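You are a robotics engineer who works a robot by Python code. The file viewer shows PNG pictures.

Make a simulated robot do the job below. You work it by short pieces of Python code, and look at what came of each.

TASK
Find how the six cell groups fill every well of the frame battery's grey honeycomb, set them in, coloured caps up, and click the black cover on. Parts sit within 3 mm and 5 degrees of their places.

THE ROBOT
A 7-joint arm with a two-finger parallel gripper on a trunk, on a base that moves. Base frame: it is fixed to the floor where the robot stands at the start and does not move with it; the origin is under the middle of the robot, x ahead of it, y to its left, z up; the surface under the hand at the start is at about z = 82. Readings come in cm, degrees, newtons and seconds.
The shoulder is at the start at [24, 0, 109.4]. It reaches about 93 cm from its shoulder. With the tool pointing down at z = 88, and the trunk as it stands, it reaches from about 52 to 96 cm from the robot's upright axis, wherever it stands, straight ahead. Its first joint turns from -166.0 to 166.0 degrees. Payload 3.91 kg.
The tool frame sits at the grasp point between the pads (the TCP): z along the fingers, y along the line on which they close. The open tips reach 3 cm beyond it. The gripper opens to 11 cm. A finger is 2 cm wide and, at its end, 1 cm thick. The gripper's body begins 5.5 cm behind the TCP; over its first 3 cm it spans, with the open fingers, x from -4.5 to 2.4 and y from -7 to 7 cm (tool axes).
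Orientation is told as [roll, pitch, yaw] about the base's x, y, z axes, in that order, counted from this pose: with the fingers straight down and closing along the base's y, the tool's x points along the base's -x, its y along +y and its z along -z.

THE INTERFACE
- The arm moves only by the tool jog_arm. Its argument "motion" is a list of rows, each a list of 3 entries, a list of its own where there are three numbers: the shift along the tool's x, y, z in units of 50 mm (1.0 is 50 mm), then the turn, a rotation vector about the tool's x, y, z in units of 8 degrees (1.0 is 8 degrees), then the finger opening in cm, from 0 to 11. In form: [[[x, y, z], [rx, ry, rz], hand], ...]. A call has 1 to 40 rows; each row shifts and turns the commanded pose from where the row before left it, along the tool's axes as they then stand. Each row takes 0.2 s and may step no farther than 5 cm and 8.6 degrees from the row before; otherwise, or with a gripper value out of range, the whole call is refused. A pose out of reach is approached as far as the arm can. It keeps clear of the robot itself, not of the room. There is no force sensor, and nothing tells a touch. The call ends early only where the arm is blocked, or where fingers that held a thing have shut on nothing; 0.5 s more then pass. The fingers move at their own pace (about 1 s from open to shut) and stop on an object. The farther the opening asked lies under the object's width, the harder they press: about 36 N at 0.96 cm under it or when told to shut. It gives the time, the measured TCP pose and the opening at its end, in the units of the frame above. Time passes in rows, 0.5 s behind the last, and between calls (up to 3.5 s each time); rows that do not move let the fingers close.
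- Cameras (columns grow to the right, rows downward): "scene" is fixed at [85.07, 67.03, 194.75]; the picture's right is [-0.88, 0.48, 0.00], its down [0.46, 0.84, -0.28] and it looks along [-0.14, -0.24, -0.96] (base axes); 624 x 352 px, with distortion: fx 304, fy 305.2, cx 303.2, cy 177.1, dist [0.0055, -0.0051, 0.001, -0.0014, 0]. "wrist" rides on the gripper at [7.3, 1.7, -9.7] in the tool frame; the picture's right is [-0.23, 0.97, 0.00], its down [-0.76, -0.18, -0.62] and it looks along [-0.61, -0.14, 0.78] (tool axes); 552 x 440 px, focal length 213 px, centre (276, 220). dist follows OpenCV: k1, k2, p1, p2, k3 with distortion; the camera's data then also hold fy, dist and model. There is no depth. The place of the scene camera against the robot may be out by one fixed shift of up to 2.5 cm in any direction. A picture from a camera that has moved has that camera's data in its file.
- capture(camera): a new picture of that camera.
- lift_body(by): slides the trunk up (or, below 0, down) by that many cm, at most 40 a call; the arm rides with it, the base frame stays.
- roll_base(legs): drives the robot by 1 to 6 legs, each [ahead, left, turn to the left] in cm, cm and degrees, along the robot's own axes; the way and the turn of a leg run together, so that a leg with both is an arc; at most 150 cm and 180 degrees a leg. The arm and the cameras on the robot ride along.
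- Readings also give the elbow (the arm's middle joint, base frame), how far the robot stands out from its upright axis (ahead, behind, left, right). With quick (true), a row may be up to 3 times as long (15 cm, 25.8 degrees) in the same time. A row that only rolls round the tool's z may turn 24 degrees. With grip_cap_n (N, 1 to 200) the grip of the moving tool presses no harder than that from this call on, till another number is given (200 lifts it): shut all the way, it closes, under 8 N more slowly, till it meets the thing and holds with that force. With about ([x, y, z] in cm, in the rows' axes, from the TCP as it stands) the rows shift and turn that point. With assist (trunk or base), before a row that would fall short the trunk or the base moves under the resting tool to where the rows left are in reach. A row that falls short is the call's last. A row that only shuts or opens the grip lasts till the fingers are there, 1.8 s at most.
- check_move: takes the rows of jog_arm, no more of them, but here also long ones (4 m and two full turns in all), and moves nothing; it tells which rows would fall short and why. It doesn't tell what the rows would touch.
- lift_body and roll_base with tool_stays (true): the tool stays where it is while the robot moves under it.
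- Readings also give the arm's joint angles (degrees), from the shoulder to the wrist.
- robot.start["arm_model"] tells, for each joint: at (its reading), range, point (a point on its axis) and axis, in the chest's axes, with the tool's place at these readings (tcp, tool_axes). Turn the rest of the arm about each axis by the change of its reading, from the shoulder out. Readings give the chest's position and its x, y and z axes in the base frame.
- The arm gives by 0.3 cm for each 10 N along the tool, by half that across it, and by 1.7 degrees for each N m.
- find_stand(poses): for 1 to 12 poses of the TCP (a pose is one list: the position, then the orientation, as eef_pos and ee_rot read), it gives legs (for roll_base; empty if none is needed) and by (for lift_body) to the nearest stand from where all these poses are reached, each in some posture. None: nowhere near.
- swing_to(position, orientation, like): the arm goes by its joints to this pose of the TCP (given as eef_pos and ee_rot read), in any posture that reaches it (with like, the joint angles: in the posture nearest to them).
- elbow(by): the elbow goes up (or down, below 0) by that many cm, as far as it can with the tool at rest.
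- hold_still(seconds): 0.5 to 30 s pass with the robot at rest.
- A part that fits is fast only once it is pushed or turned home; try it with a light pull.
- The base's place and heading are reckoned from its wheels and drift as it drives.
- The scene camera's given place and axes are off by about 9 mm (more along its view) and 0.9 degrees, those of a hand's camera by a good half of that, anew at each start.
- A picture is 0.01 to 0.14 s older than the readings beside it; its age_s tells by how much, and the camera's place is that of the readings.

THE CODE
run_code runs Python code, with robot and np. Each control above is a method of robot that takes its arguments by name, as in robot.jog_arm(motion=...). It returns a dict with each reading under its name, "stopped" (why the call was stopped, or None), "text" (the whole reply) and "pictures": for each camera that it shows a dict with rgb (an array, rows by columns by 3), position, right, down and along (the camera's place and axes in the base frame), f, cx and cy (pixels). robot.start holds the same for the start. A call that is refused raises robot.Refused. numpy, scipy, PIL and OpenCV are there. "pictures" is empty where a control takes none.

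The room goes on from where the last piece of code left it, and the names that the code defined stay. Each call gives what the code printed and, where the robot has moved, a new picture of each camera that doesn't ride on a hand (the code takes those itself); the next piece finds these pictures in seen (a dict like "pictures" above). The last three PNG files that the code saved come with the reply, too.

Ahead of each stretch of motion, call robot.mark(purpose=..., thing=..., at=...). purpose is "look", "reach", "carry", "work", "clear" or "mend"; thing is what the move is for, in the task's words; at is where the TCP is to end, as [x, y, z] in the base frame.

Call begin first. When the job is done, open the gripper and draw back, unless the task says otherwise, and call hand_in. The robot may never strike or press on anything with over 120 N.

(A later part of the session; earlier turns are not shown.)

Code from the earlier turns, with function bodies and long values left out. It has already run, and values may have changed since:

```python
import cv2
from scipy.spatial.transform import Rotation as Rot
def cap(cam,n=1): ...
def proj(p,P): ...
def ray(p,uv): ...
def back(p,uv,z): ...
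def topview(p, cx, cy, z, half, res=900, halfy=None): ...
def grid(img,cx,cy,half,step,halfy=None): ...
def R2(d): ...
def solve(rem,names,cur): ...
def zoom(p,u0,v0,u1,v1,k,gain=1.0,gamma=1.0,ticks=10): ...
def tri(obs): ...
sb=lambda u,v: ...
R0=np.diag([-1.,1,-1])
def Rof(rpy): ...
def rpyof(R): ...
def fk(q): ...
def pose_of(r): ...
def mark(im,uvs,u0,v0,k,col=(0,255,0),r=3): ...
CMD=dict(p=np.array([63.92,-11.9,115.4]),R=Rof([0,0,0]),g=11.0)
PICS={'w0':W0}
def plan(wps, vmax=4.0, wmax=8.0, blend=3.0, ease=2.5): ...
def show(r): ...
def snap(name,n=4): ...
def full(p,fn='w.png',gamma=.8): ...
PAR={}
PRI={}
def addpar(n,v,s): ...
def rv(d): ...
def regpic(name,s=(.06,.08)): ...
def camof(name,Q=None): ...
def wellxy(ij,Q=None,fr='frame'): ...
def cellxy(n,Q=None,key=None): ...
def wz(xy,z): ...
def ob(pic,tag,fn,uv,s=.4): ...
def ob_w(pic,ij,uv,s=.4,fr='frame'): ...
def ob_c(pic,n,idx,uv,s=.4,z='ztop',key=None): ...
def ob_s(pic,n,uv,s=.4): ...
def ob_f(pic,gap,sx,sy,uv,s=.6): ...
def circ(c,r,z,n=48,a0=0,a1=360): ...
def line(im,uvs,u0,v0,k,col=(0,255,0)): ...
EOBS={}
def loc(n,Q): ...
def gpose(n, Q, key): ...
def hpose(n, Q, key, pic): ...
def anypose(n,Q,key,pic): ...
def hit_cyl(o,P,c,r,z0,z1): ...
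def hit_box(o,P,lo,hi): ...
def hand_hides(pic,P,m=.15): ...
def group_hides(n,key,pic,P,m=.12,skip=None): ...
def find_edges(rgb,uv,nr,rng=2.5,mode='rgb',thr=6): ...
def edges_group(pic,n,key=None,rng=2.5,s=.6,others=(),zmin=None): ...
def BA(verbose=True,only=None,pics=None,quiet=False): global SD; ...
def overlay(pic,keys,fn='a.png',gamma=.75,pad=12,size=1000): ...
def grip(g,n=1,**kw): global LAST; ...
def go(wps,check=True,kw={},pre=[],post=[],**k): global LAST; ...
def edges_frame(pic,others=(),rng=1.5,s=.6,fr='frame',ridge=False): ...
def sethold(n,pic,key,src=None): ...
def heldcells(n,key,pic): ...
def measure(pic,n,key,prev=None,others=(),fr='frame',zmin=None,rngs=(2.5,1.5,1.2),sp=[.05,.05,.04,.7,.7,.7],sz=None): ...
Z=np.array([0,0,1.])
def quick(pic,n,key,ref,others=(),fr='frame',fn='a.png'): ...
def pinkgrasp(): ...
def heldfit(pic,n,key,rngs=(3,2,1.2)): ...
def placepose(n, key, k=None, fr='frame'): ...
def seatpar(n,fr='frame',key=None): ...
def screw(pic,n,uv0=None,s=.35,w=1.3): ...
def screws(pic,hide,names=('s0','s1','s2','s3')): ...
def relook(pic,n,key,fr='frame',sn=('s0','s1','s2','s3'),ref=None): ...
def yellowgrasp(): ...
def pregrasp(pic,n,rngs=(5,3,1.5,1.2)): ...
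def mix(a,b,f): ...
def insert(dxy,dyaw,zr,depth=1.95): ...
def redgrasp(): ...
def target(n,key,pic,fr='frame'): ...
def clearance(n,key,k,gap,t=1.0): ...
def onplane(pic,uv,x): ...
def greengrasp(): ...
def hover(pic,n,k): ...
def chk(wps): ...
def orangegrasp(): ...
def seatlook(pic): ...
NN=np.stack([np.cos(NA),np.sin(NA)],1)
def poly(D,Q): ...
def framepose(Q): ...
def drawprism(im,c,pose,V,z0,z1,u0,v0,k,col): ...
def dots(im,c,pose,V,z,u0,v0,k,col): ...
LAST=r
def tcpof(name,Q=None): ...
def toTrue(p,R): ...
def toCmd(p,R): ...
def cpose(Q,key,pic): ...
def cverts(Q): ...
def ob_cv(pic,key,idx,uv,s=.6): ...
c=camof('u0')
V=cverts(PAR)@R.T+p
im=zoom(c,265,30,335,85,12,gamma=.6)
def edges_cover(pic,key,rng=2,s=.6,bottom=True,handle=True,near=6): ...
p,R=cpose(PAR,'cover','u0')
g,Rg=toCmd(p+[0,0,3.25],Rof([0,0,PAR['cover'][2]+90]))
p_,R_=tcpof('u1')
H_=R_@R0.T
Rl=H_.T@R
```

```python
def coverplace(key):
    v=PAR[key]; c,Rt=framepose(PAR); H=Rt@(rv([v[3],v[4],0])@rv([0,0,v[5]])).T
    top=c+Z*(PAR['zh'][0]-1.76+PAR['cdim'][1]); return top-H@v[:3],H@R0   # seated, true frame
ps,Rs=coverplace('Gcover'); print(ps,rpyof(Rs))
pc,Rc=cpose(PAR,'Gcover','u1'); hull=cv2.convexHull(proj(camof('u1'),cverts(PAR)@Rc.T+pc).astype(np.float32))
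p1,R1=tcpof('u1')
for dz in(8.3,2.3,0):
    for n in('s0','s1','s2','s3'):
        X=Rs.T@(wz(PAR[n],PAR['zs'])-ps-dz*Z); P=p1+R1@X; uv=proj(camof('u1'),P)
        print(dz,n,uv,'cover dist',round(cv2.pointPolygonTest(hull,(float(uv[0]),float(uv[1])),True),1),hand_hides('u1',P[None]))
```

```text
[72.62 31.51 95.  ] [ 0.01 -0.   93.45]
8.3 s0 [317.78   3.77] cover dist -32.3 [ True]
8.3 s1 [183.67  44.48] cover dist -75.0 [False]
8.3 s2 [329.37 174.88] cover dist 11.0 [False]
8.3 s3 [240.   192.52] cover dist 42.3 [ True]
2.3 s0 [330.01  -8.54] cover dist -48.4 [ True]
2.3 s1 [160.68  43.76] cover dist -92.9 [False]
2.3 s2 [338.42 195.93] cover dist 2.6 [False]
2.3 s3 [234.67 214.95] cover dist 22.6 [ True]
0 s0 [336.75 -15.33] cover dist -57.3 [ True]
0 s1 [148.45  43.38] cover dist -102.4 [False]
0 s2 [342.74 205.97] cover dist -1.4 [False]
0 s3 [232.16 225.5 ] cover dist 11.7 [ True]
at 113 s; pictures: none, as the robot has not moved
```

```python
fp=framepose(PAR); sl=np.array([(wz(PAR[n],0)-fp[0])@fp[1] for n in('s0','s1','s2','s3')]); print(sl)
cc=(back(camof('w4'),[(436.7,92),(197.3,178.7),(350,218.7)],82.9)-fp[0])@fp[1]; print(cc)
addpar('plate',[cc[0,0],cc[1,0],cc[1,1],cc[0,1],82.9],[.3,.3,.3,.3,.15])
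def edges_plate(pic,rng=2,s=.8,cover=None):
    cam=camof(pic); fp=framepose(PAR); o=(cam['position']-fp[0])@fp[1]; v=PAR['plate']
    sides=[k for k in range(4) if (o[k//2]-v[k])*(1 if k%2==0 else -1)>.3]
    K=np.repeat(sides,24); T=np.tile(np.linspace(.03,.97,24),len(sides))
    def mk(K,T):
        def fn(Q):
            v=Q['plate']; p,R=framepose(Q); x=np.where(K<2,v[K],v[0]+T*(v[1]-v[0])); y=np.where(K<2,v[2]+T*(v[3]-v[2]),v[K])
            return np.stack([x,y,np.full(len(K),v[4])],1)@R.T+p
        return fn
    P=mk(K,T)(PAR); uv=proj(cam,P); t=proj(cam,mk(K,T+.01)(PAR))-uv; t/=np.linalg.norm(t,axis=1)[:,None]; nr=np.stack([t[:,1],-t[:,0]],1)
    vis=~hand_hides(pic,P,.3)
    Hs=[np.vstack([wz(poly(3,PAR),83.7),wz(poly(1.2,PAR),91)])@fp[1].T+fp[0]]
    if cover: pc,Rc=cpose(PAR,cover,pic); Hs.append(cverts(PAR)@Rc.T+pc)
    for Hh in Hs:
        hull=cv2.convexHull(proj(cam,Hh).astype(np.float32)); vis&=np.array([cv2.pointPolygonTest(hull,(float(a),float(b)),True)<-4 for a,b in uv])
    e,ok=find_edges(cam['rgb'],uv,nr,rng,thr=4); ok&=vis
    EOBS[(pic,'plate')]=(pic,mk(K[ok],T[ok]),e[ok],nr[ok],s); return ok.sum()
PP=['w4','w5','w10','w16','w17','v3','v4','v8','v9','v13','v14']
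for rng in(3,1.5):
    print([edges_plate(pic,rng) for pic in PP]); BA(quiet=True,only=['plate'],pics=PP)
print(PAR['plate'],[np.std(((proj(camof(pic),EOBS[(pic,'plate')][1](PAR))-EOBS[(pic,'plate')][2])*EOBS[(pic,'plate')][3]).sum(1)).round(2) for pic in PP])
pr,Rr=toCmd(ps,Rs)
robot.mark(purpose='carry',thing='black cover',at=pr.tolist())
p0=CMD['p'].copy()
go([(p0+3.5*Z,CMD['R'],0),([78.6,75,103.5],[0,0,17],0),(pr+9.7*Z,Rr,0),(pr+8.1*Z,Rr,0)],vmax=3.8,wmax=7.5)
U2=snap('u2'); regpic('u2'); c=camof('u2'); im=zoom(U2,120,0,420,290,4,gamma=.6)
mark(im,proj(c,wz(np.array([PAR[n] for n in('s0','s1','s2','s3')]),PAR['zs'])),120,0,4); mark(im,EOBS[('u1','Gcover')][2],120,0,4,(255,0,0),1); im.save('a.png')
```

```text
[[-6.67 -9.83  0.  ]
 [ 7.82 -9.81  0.  ]
 [-6.68  9.33  0.  ]
 [ 7.8   9.36  0.  ]]
[[ -7.41   9.95  82.9 ]
 [  8.5  -10.62  82.9 ]
 [  8.51   9.98  82.9 ]]
[np.int64(57), np.int64(55), np.int64(54), np.int64(43), np.int64(18), np.int64(47), np.int64(10), np.int64(31), np.int64(22), np.int64(57), np.int64(47)]
[np.int64(57), np.int64(55), np.int64(55), np.int64(43), np.int64(18), np.int64(47), np.int64(14), np.int64(31), np.int64(22), np.int64(56), np.int64(46)]
[ -7.39   8.53 -10.57  10.02  82.94] [np.float64(0.28), np.float64(0.22), np.float64(0.21), np.float64(0.42), np.float64(0.38), np.float64(0.44), np.float64(0.25), np.float64(0.28), np.float64(0.4), np.float64(0.48), np.float64(0.41)]
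t 117.3 stop None pos [72.29, 31.5, 103.06] rot [0.2, -0.2, 94.0] gap 1.33 | cmd [ 72.38  31.49 103.1 ] [ 0.09  0.05 93.92]
   q [-16.9, 109.9, 81.7, 110.3, 68.4, 90.5, -8.2] elbow [71.59, 67.72, 122.07] chest [28.64, 60.55, 109.39]
   tcp by camera data [ 72.2   31.37 103.11] [ 0.29  0.01 94.06]
at 117 s; pictures: scene, a.png
```

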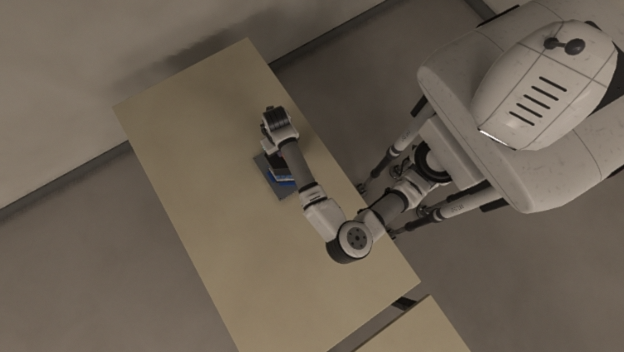

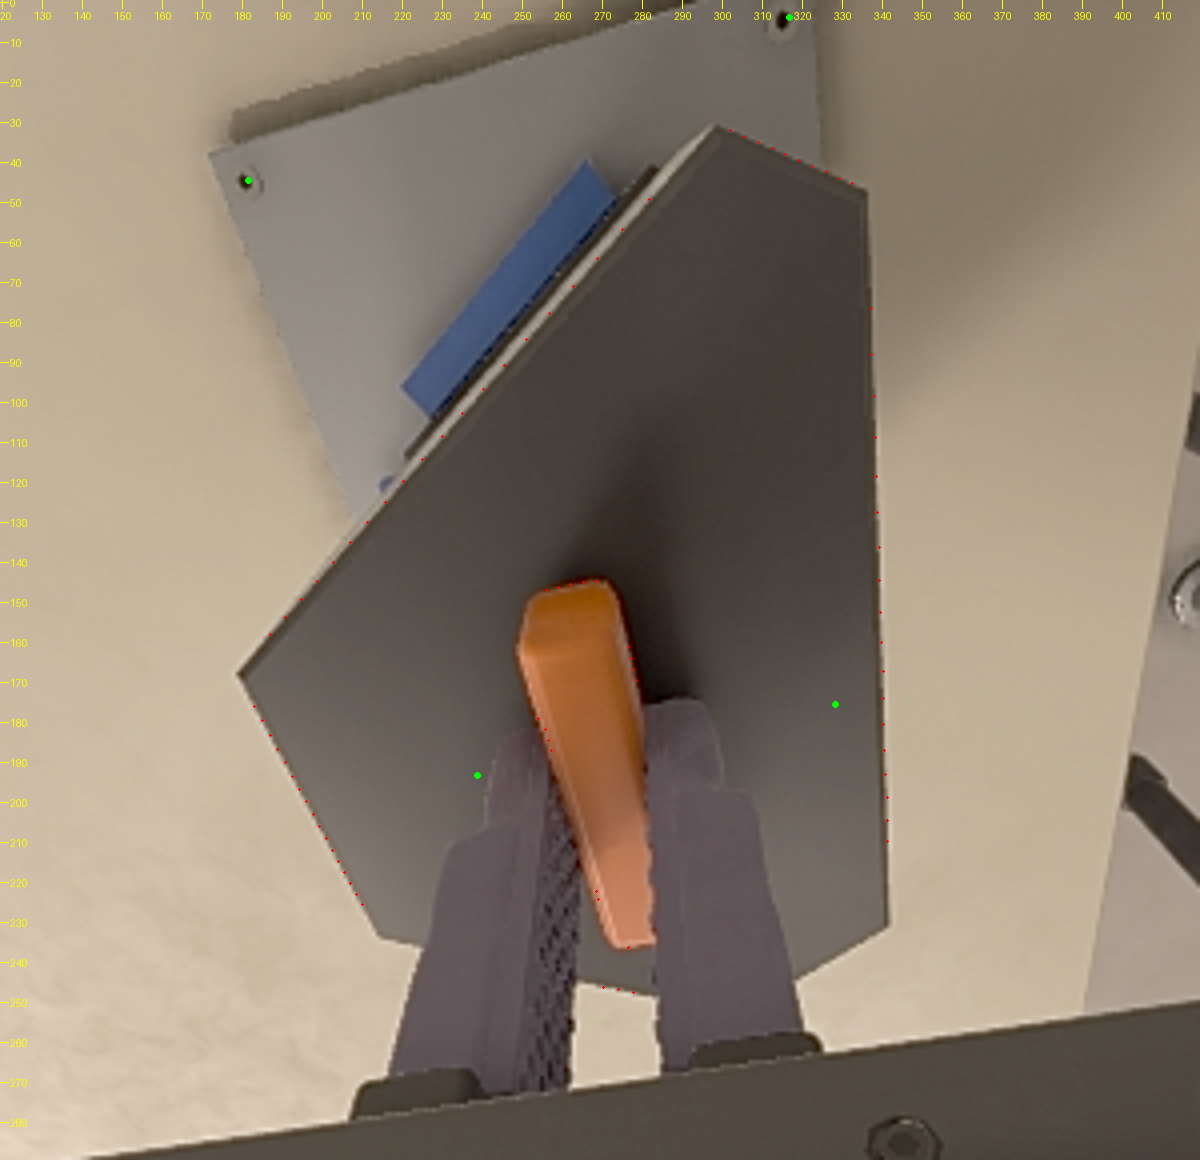

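```python
def coverlook(pic,seeds={}):
    for n,uv in seeds.items(): screw(pic,n,uv)
    for rng in(2.5,1.5): edges_plate(pic,rng,cover='Gcover'); BA(quiet=True,only=['stand2','P'+pic],pics=[pic,'u0','u2'])
    if not seeds: screw(pic,'s1',w=1.6)
    BA(verbose=['stand2','P'+pic])
    addpar('Ctmp',PAR['Gcover'],[.2,.2,.2,1,1,1])
    for rng in(3,1.5): edges_cover(pic,'Ctmp',rng,bottom=False); BA(quiet=True,only=['Ctmp'],pics=[pic])
    print('shift in the grip',PAR['Ctmp']-PAR['Gcover']); overlay(pic,['Ctmp','plate'],gamma=.6)
    for key in('Gcover','Ctmp'):
        p,R=cpose(PAR,key,pic); c,Rt=framepose(PAR); b=p-R[:,2]*PAR['cdim'][1]
        print(key,'rim offset',(b-c)[:2].round(3),'over honeycomb',round(b[2]-PAR['zh'][0],2),'turn needed',np.degrees(Rot.from_matrix(Rt@R.T).as_rotvec()))
    del EOBS[(pic,'Ctmp')],PAR['Ctmp']
    cp,cR=toTrue(*PICS[pic]['cmd']); print('actual-cmd',tcpof(pic)[0]-cp,np.degrees(Rot.from_matrix(tcpof(pic)[1]@cR.T).as_rotvec()))
    p,R=cpose(PAR,'Gcover',pic); b=p-R[:,2]*PAR['cdim'][1]; dR=Rt@R.T
    return toCmd(c+Z*(PAR['zh'][0]-1.76)+dR@(cp-b),dR@cR),np.linalg.norm((b-c)[:2])
(pr,Rr),e=coverlook('u2',dict(s1=(180.7,44.8),s0=(315,4.4)))
pm,Rm=mix(toCmd(*coverplace('Gcover')),(pr,Rr),.5); print(pr,pm,rpyof(Rm))
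assert e<.35
go([(pm+7.4*Z,Rm,0),(pm+2.3*Z,Rm,0)],vmax=1.2)
U3=snap('u3'); regpic('u3'); (pr,Rr),e=coverlook('u3'); print(pr,rpyof(Rr))
```

```text
s1 [180.7  45.1] [-0.92  0.59] True
   s0 [315.2   4.6] [-1.56  0.72] True
cost 3256.4 n 11024
stand2 [0.156, 0.01, 0.007, 0.059, -0.074, -0.534] +- [0.06, 0.06, 0.04, 0.04, 0.04, 0.08]
Pu2 [-0.019, -0.009, 0.0, -0.008, 0.012, 0.001] +- [0.05, 0.05, 0.05, 0.08, 0.08, 0.07]
shift in the grip [ 0.   -0.02  0.04  0.72 -0.05 -0.15]
Gcover rim offset [-0.26 -0.04] over honeycomb 6.33 turn needed [-0.13 -0.17 -0.07]
Ctmp rim offset [-0.33 -0.03] over honeycomb 6.38 turn needed [-0.13 -0.89  0.08]
actual-cmd [-0.11 -0.05 -0.01] [0.13 0.17 0.11]
[72.59 31.55 95.01] [72.53 31.52 95.  ] [ 0.01  0.12 93.9 ]
t 119.2 stop None pos [72.46, 31.6, 97.38] rot [0.2, -0.2, 93.9] gap 1.33 | cmd [72.53 31.52 97.3 ] [ 0.01  0.12 93.9 ]
   q [-16.6, 106.2, 87.6, 113.1, 74.0, 85.9, -9.4] elbow [72.69, 67.49, 119.55] chest [28.65, 60.54, 109.39]
   tcp by camera data [72.41 31.45 97.39] [ 0.33  0.03 93.97]
   s1 [159.62  43.08] [ 0.2  -0.05] True
cost 3257.8 n 11052
stand2 [0.155, 0.014, 0.004, 0.06, -0.074, -0.531] +- [0.05, 0.05, 0.04, 0.04, 0.04, 0.08]
Pu3 [-0.003, 0.005, -0.007, 0.001, 0.003, 0.006] +- [0.05, 0.04, 0.05, 0.08, 0.08, 0.08]
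shift in the grip [ 0.   -0.02  0.04  0.72 -0.05 -0.15]
Gcover rim offset [-0.06  0.06] over honeycomb 0.59 turn needed [-0.13 -0.18  0.01]
Ctmp rim offset [-0.13  0.06] over honeycomb 0.63 turn needed [-0.13 -0.9   0.17]
actual-cmd [-0.07  0.01  0.05] [0.19 0.27 0.04]
[72.55 31.49 94.95] [-0.16  0.26 93.91]
at 119 s; pictures: scene, a.png
```

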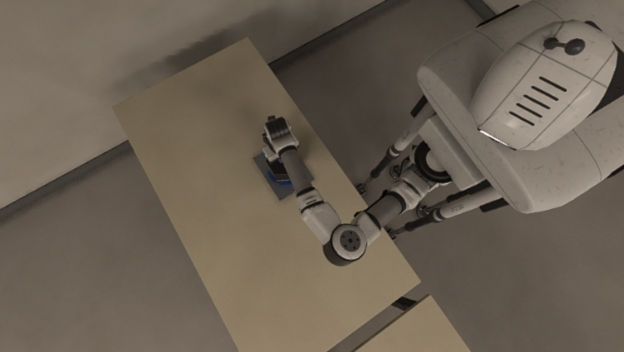

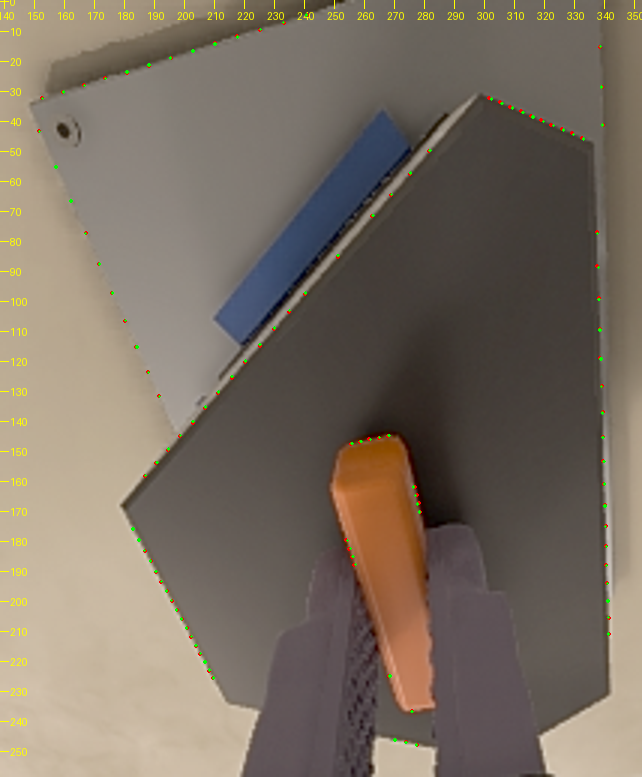

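```python
if insert((.06,-.05),0,96.72): go([(CMD['p']-1.05*Z,CMD['R'],0)],vmax=.5)
U4=snap('u4'); regpic('u4',(.12,.08)); (pr,Rr),e=coverlook('u4')
```

```text
t 120.6 stop None pos [72.45, 31.45, 96.14] rot [-0.1, 0.3, 94.0] gap 1.33 | cmd [72.59 31.47 96.02] [ 0.01  0.12 93.9 ]
   q [-16.6, 105.4, 88.9, 113.6, 75.5, 84.6, -9.8] elbow [72.91, 67.55, 118.52] chest [28.65, 60.54, 109.39]
t 121.6 stop None pos [72.58, 31.42, 95.22] rot [0.2, 0.2, 94.1] gap 1.33 | cmd [72.59 31.47 94.97] [ 0.01  0.12 93.9 ]
   q [-16.4, 104.7, 89.9, 113.7, 76.3, 84.0, -9.9] elbow [73.03, 67.87, 118.4] chest [28.63, 60.55, 109.39]
   tcp by camera data [72.37 31.37 95.12] [ 0.19  0.24 94.01]
   s1 [150.33  43.77] [ 0.  -0.1] True
cost 3264.7 n 11098
stand2 [0.16, 0.02, 0.008, 0.06, -0.074, -0.515] +- [0.04, 0.04, 0.04, 0.04, 0.04, 0.07]
Pu4 [0.026, 0.055, 0.045, 0.009, -0.004, 0.02] +- [0.05, 0.04, 0.05, 0.08, 0.08, 0.07]
shift in the grip [ 0.   -0.02  0.05  0.77 -0.04 -0.14]
Gcover rim offset [ 0.04 -0.05] over honeycomb -1.61 turn needed [ 0.16 -0.09 -0.14]
Ctmp rim offset [-0.04 -0.04] over honeycomb -1.56 turn needed [ 0.17 -0.86  0.01]
actual-cmd [-0.06  0.    0.18] [-0.1   0.17  0.17]
at 122 s; pictures: scene, a.png
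```

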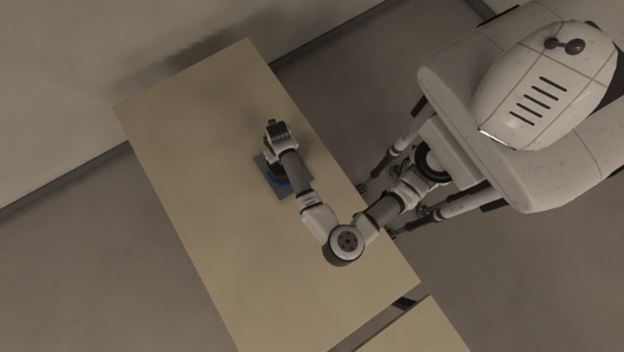

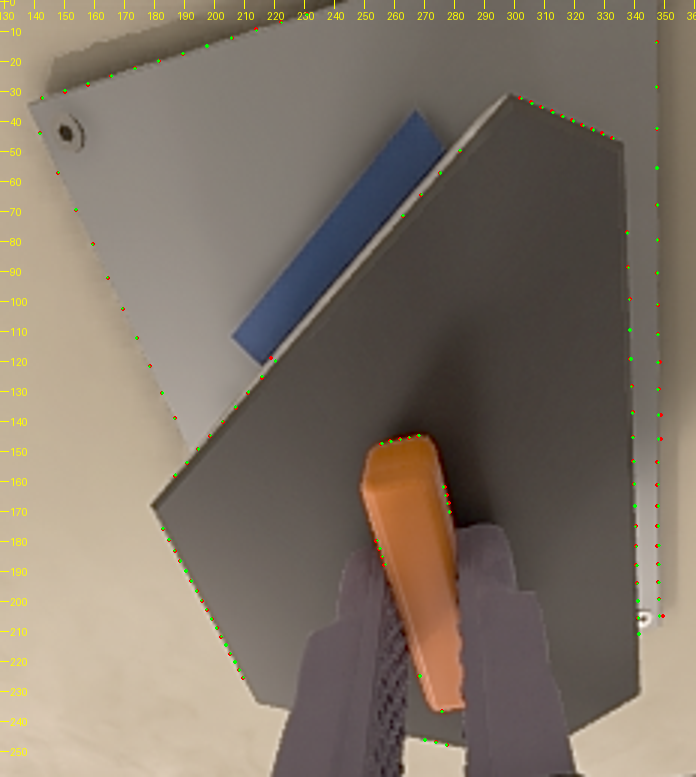

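```python
robot.mark(purpose='work',thing='black cover',at=[72.59,31.47,95.0])
go([(CMD['p']-.95*Z,CMD['R'],0)],vmax=.3)
U5=snap('u5'); U5['cmd']=(np.array(LAST['eef_pos']),U5['cmd'][1]); regpic('u5',(.08,.08)); U5['cmd']=(CMD['p'].copy(),CMD['R'].copy()); (pr,Rr),e=coverlook('u5')
```

```text
t 123.1 stop None pos [72.52, 31.5, 95.08] rot [-0.1, 0.3, 94.0] gap 1.33 | cmd [72.59 31.47 94.02] [ 0.01  0.12 93.9 ]
   q [-16.3, 104.6, 90.2, 113.8, 76.7, 83.9, -10.0] elbow [72.81, 67.33, 118.57] chest [28.46, 60.64, 109.36]
   tcp by camera data [72.48 31.42 95.  ] [-0.02  0.26 93.94]
   s1 [149.53  43.95] [-0.05 -0.05] True
cost 3269.8 n 11144
stand2 [0.154, 0.022, 0.005, 0.062, -0.073, -0.505] +- [0.04, 0.04, 0.03, 0.04, 0.04, 0.07]
Pu5 [-0.029, 0.013, -0.021, 0.01, 0.009, 0.018] +- [0.04, 0.04, 0.05, 0.08, 0.08, 0.07]
shift in the grip [ 0.   -0.02  0.05  0.94 -0.05 -0.13]
Gcover rim offset [ 0.03 -0.04] over honeycomb -1.73 turn needed [ 0.21  0.16 -0.06]
Ctmp rim offset [-0.08 -0.04] over honeycomb -1.68 turn needed [ 0.22 -0.78  0.07]
actual-cmd [-0.12  0.01  1.01] [-0.15 -0.07  0.08]
at 123 s; pictures: scene, a.png
```

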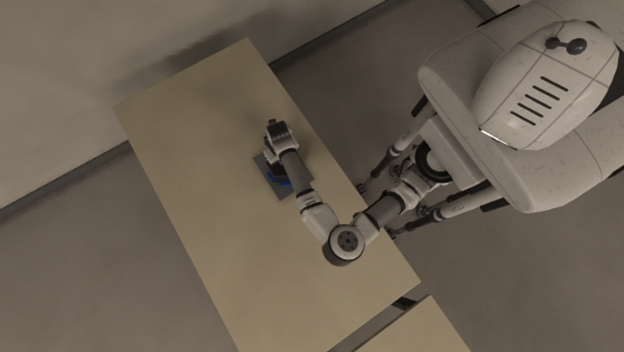

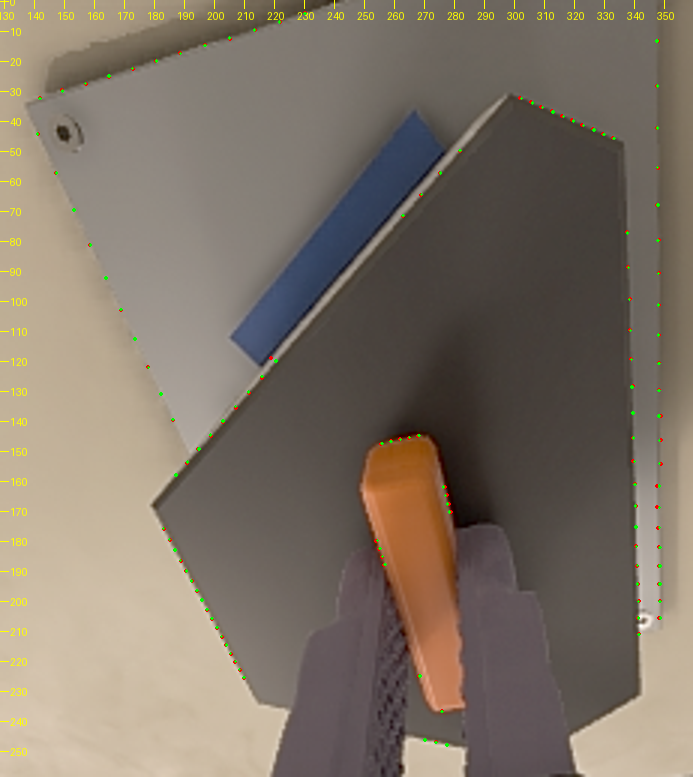

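```python
go([([CMD['p'][0],CMD['p'][1],95.38],CMD['R'],0)],vmax=.4)
U6=snap('u6'); U6['cmd']=(np.array(LAST['eef_pos']),U6['cmd'][1]); regpic('u6',(.08,.08)); U6['cmd']=(CMD['p'].copy(),CMD['R'].copy()); (pr,Rr),e=coverlook('u6')
```

```text
t 124.5 stop None pos [72.52, 31.51, 95.09] rot [-0.1, 0.3, 93.9] gap 1.33 | cmd [72.59 31.47 95.38] [ 0.01  0.12 93.9 ]
   q [-16.5, 104.8, 89.9, 114.1, 76.5, 83.9, -10.0] elbow [72.71, 67.17, 118.44] chest [28.55, 60.59, 109.36]
   tcp by camera data [72.49 31.43 95.01] [-0.    0.25 93.85]
   s1 [149.37  43.91] [ 0.  -0.1] True
cost 3274.2 n 11189
stand2 [0.149, 0.024, 0.002, 0.064, -0.073, -0.496] +- [0.04, 0.04, 0.03, 0.04, 0.04, 0.06]
Pu6 [-0.028, 0.015, -0.022, 0.01, 0.009, 0.02] +- [0.04, 0.04, 0.04, 0.08, 0.08, 0.07]
shift in the grip [ 0.   -0.02  0.05  0.96 -0.05 -0.14]
Gcover rim offset [ 0.02 -0.02] over honeycomb -1.72 turn needed [0.2  0.15 0.02]
Ctmp rim offset [-0.09 -0.02] over honeycomb -1.67 turn needed [ 0.21 -0.81  0.16]
actual-cmd [-0.11  0.03 -0.34] [-0.14 -0.07 -0.01]
at 125 s; pictures: scene, a.png
```

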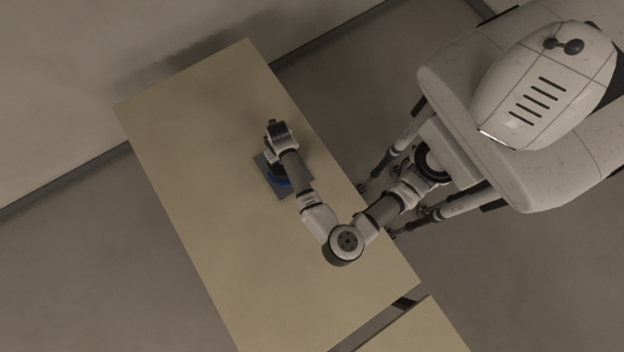

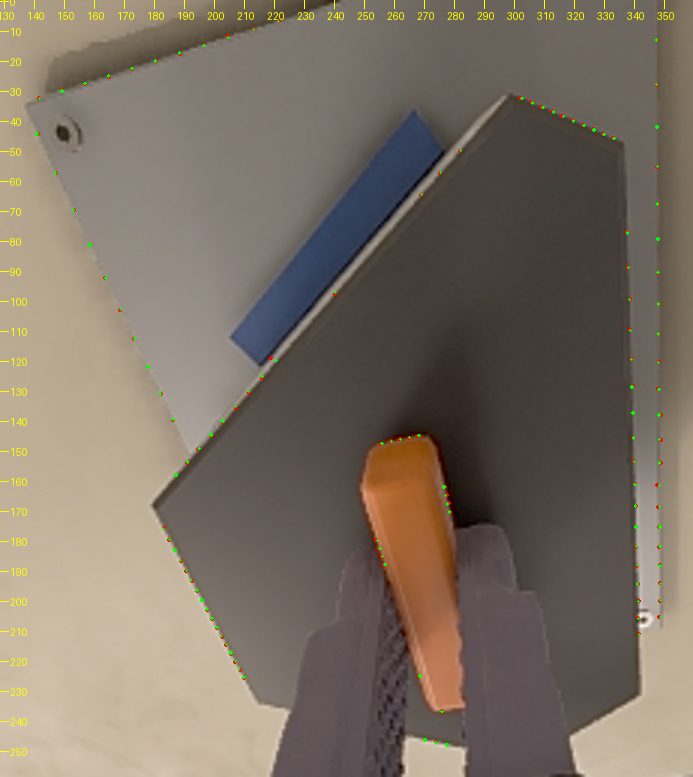

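```python
robot.mark(purpose='clear',thing='black cover',at=[69,16,107])
grip(4.5)
p0=CMD['p'].copy(); R_=CMD['R'].copy()
go([(p0+4.5*Z,R_,5),([69,16,107],R_,10.5)],vmax=3)
U7=snap('u7'); regpic('u7'); full(U7,gamma=.6)
for rng in(2.5,1.5): edges_plate('u7',rng); BA(quiet=True,only=['Pu7'],pics=['u7'])
screw('u7','s0');screw('u7','s1'); BA(quiet=True,only=['Pu7'],pics=['u7'])
c_,_=framepose(PAR); addpar('Tcover',[c_[0],c_[1],PAR['zh'][0]-1.76+PAR['cdim'][1],0,0,PAR['frame'][2]],[.5,.5,.5,2,2,3])
for rng in(3,1.5): edges_cover('u7','Tcover',rng,bottom=False,near=0); BA(quiet=True,only=['Tcover'],pics=['u7'])
print('cover off its place',PAR['Tcover']-PRI['Tcover'][0],SD['Tcover'])
zoom(U7,190,110,320,250,7,gamma=.5).save('a.png')
```

```text
t 125.3 stop None pos [72.57, 31.39, 95.49] rot [-0.1, 0.3, 93.9] gap 4.52 | cmd [72.59 31.47 95.38] [ 0.01  0.12 93.9 ]
   q [-16.5, 105.1, 89.5, 113.8, 76.1, 84.2, -9.9] elbow [72.87, 67.48, 118.71] chest [28.53, 60.61, 109.39]
t 127.8 stop None pos [68.97, 15.94, 106.94] rot [0.1, 0.0, 94.0] gap 10.3 | cmd [ 69.  16. 107.] [ 0.01  0.12 93.9 ]
   q [10.1, 112.9, 86.7, 87.0, 67.2, 94.2, -11.8] elbow [70.78, 51.77, 123.63] chest [28.52, 60.63, 109.39]
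   tcp by camera data [ 69.01  15.93 106.9 ] [ 0.12  0.01 93.95]
   s0 [293.61 148.25] [-0.05  0.  ] True
   s1 [208.79 166.61] [ 0.2  -0.05] True
cover off its place [ 0.   -0.11  0.21 -0.3   0.49  0.21] [0.03 0.11 0.13 0.51 0.48 0.45]
at 128 s; pictures: scene, w.png, a.png
```

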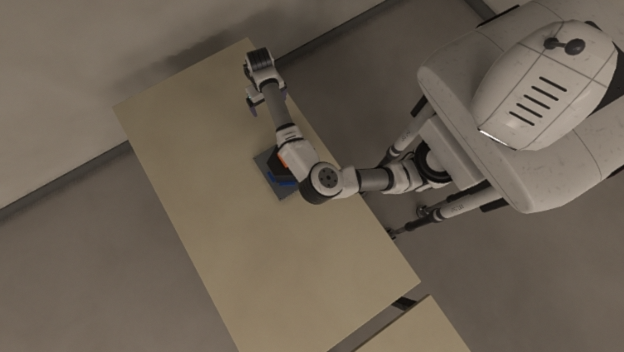

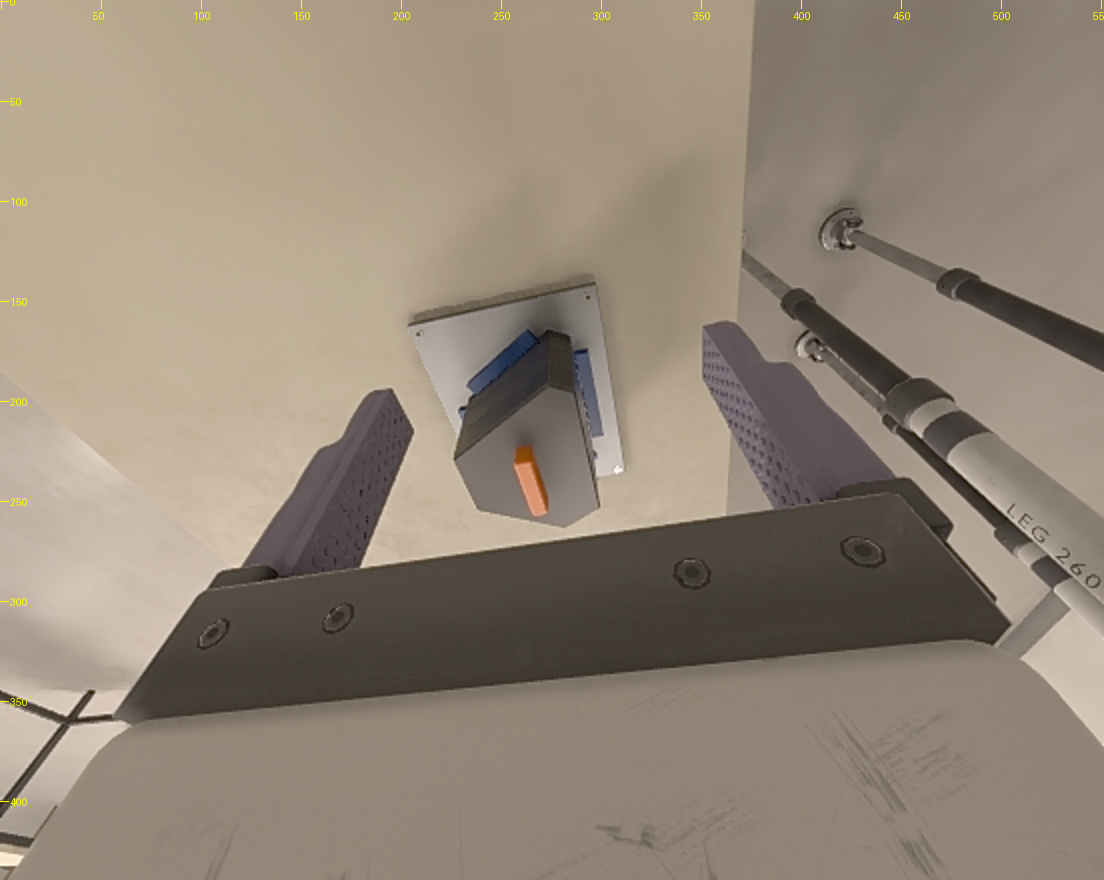

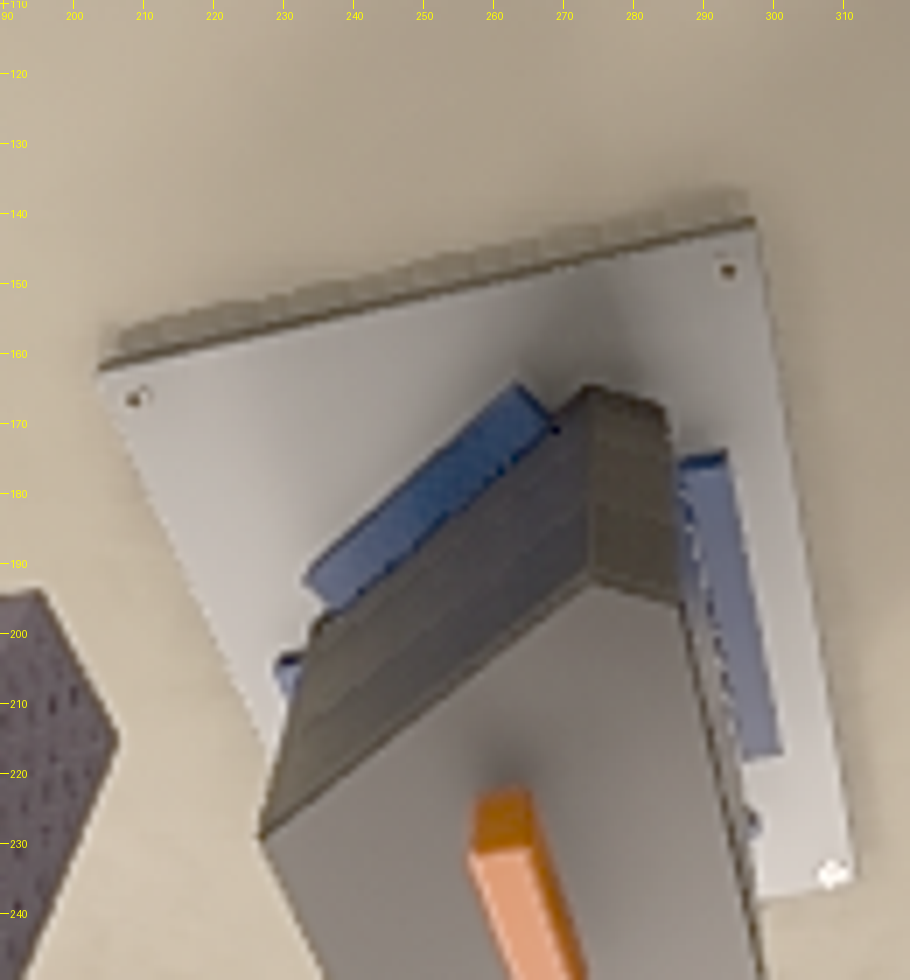

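Request:
hand_in()

```text
Handed in.
```

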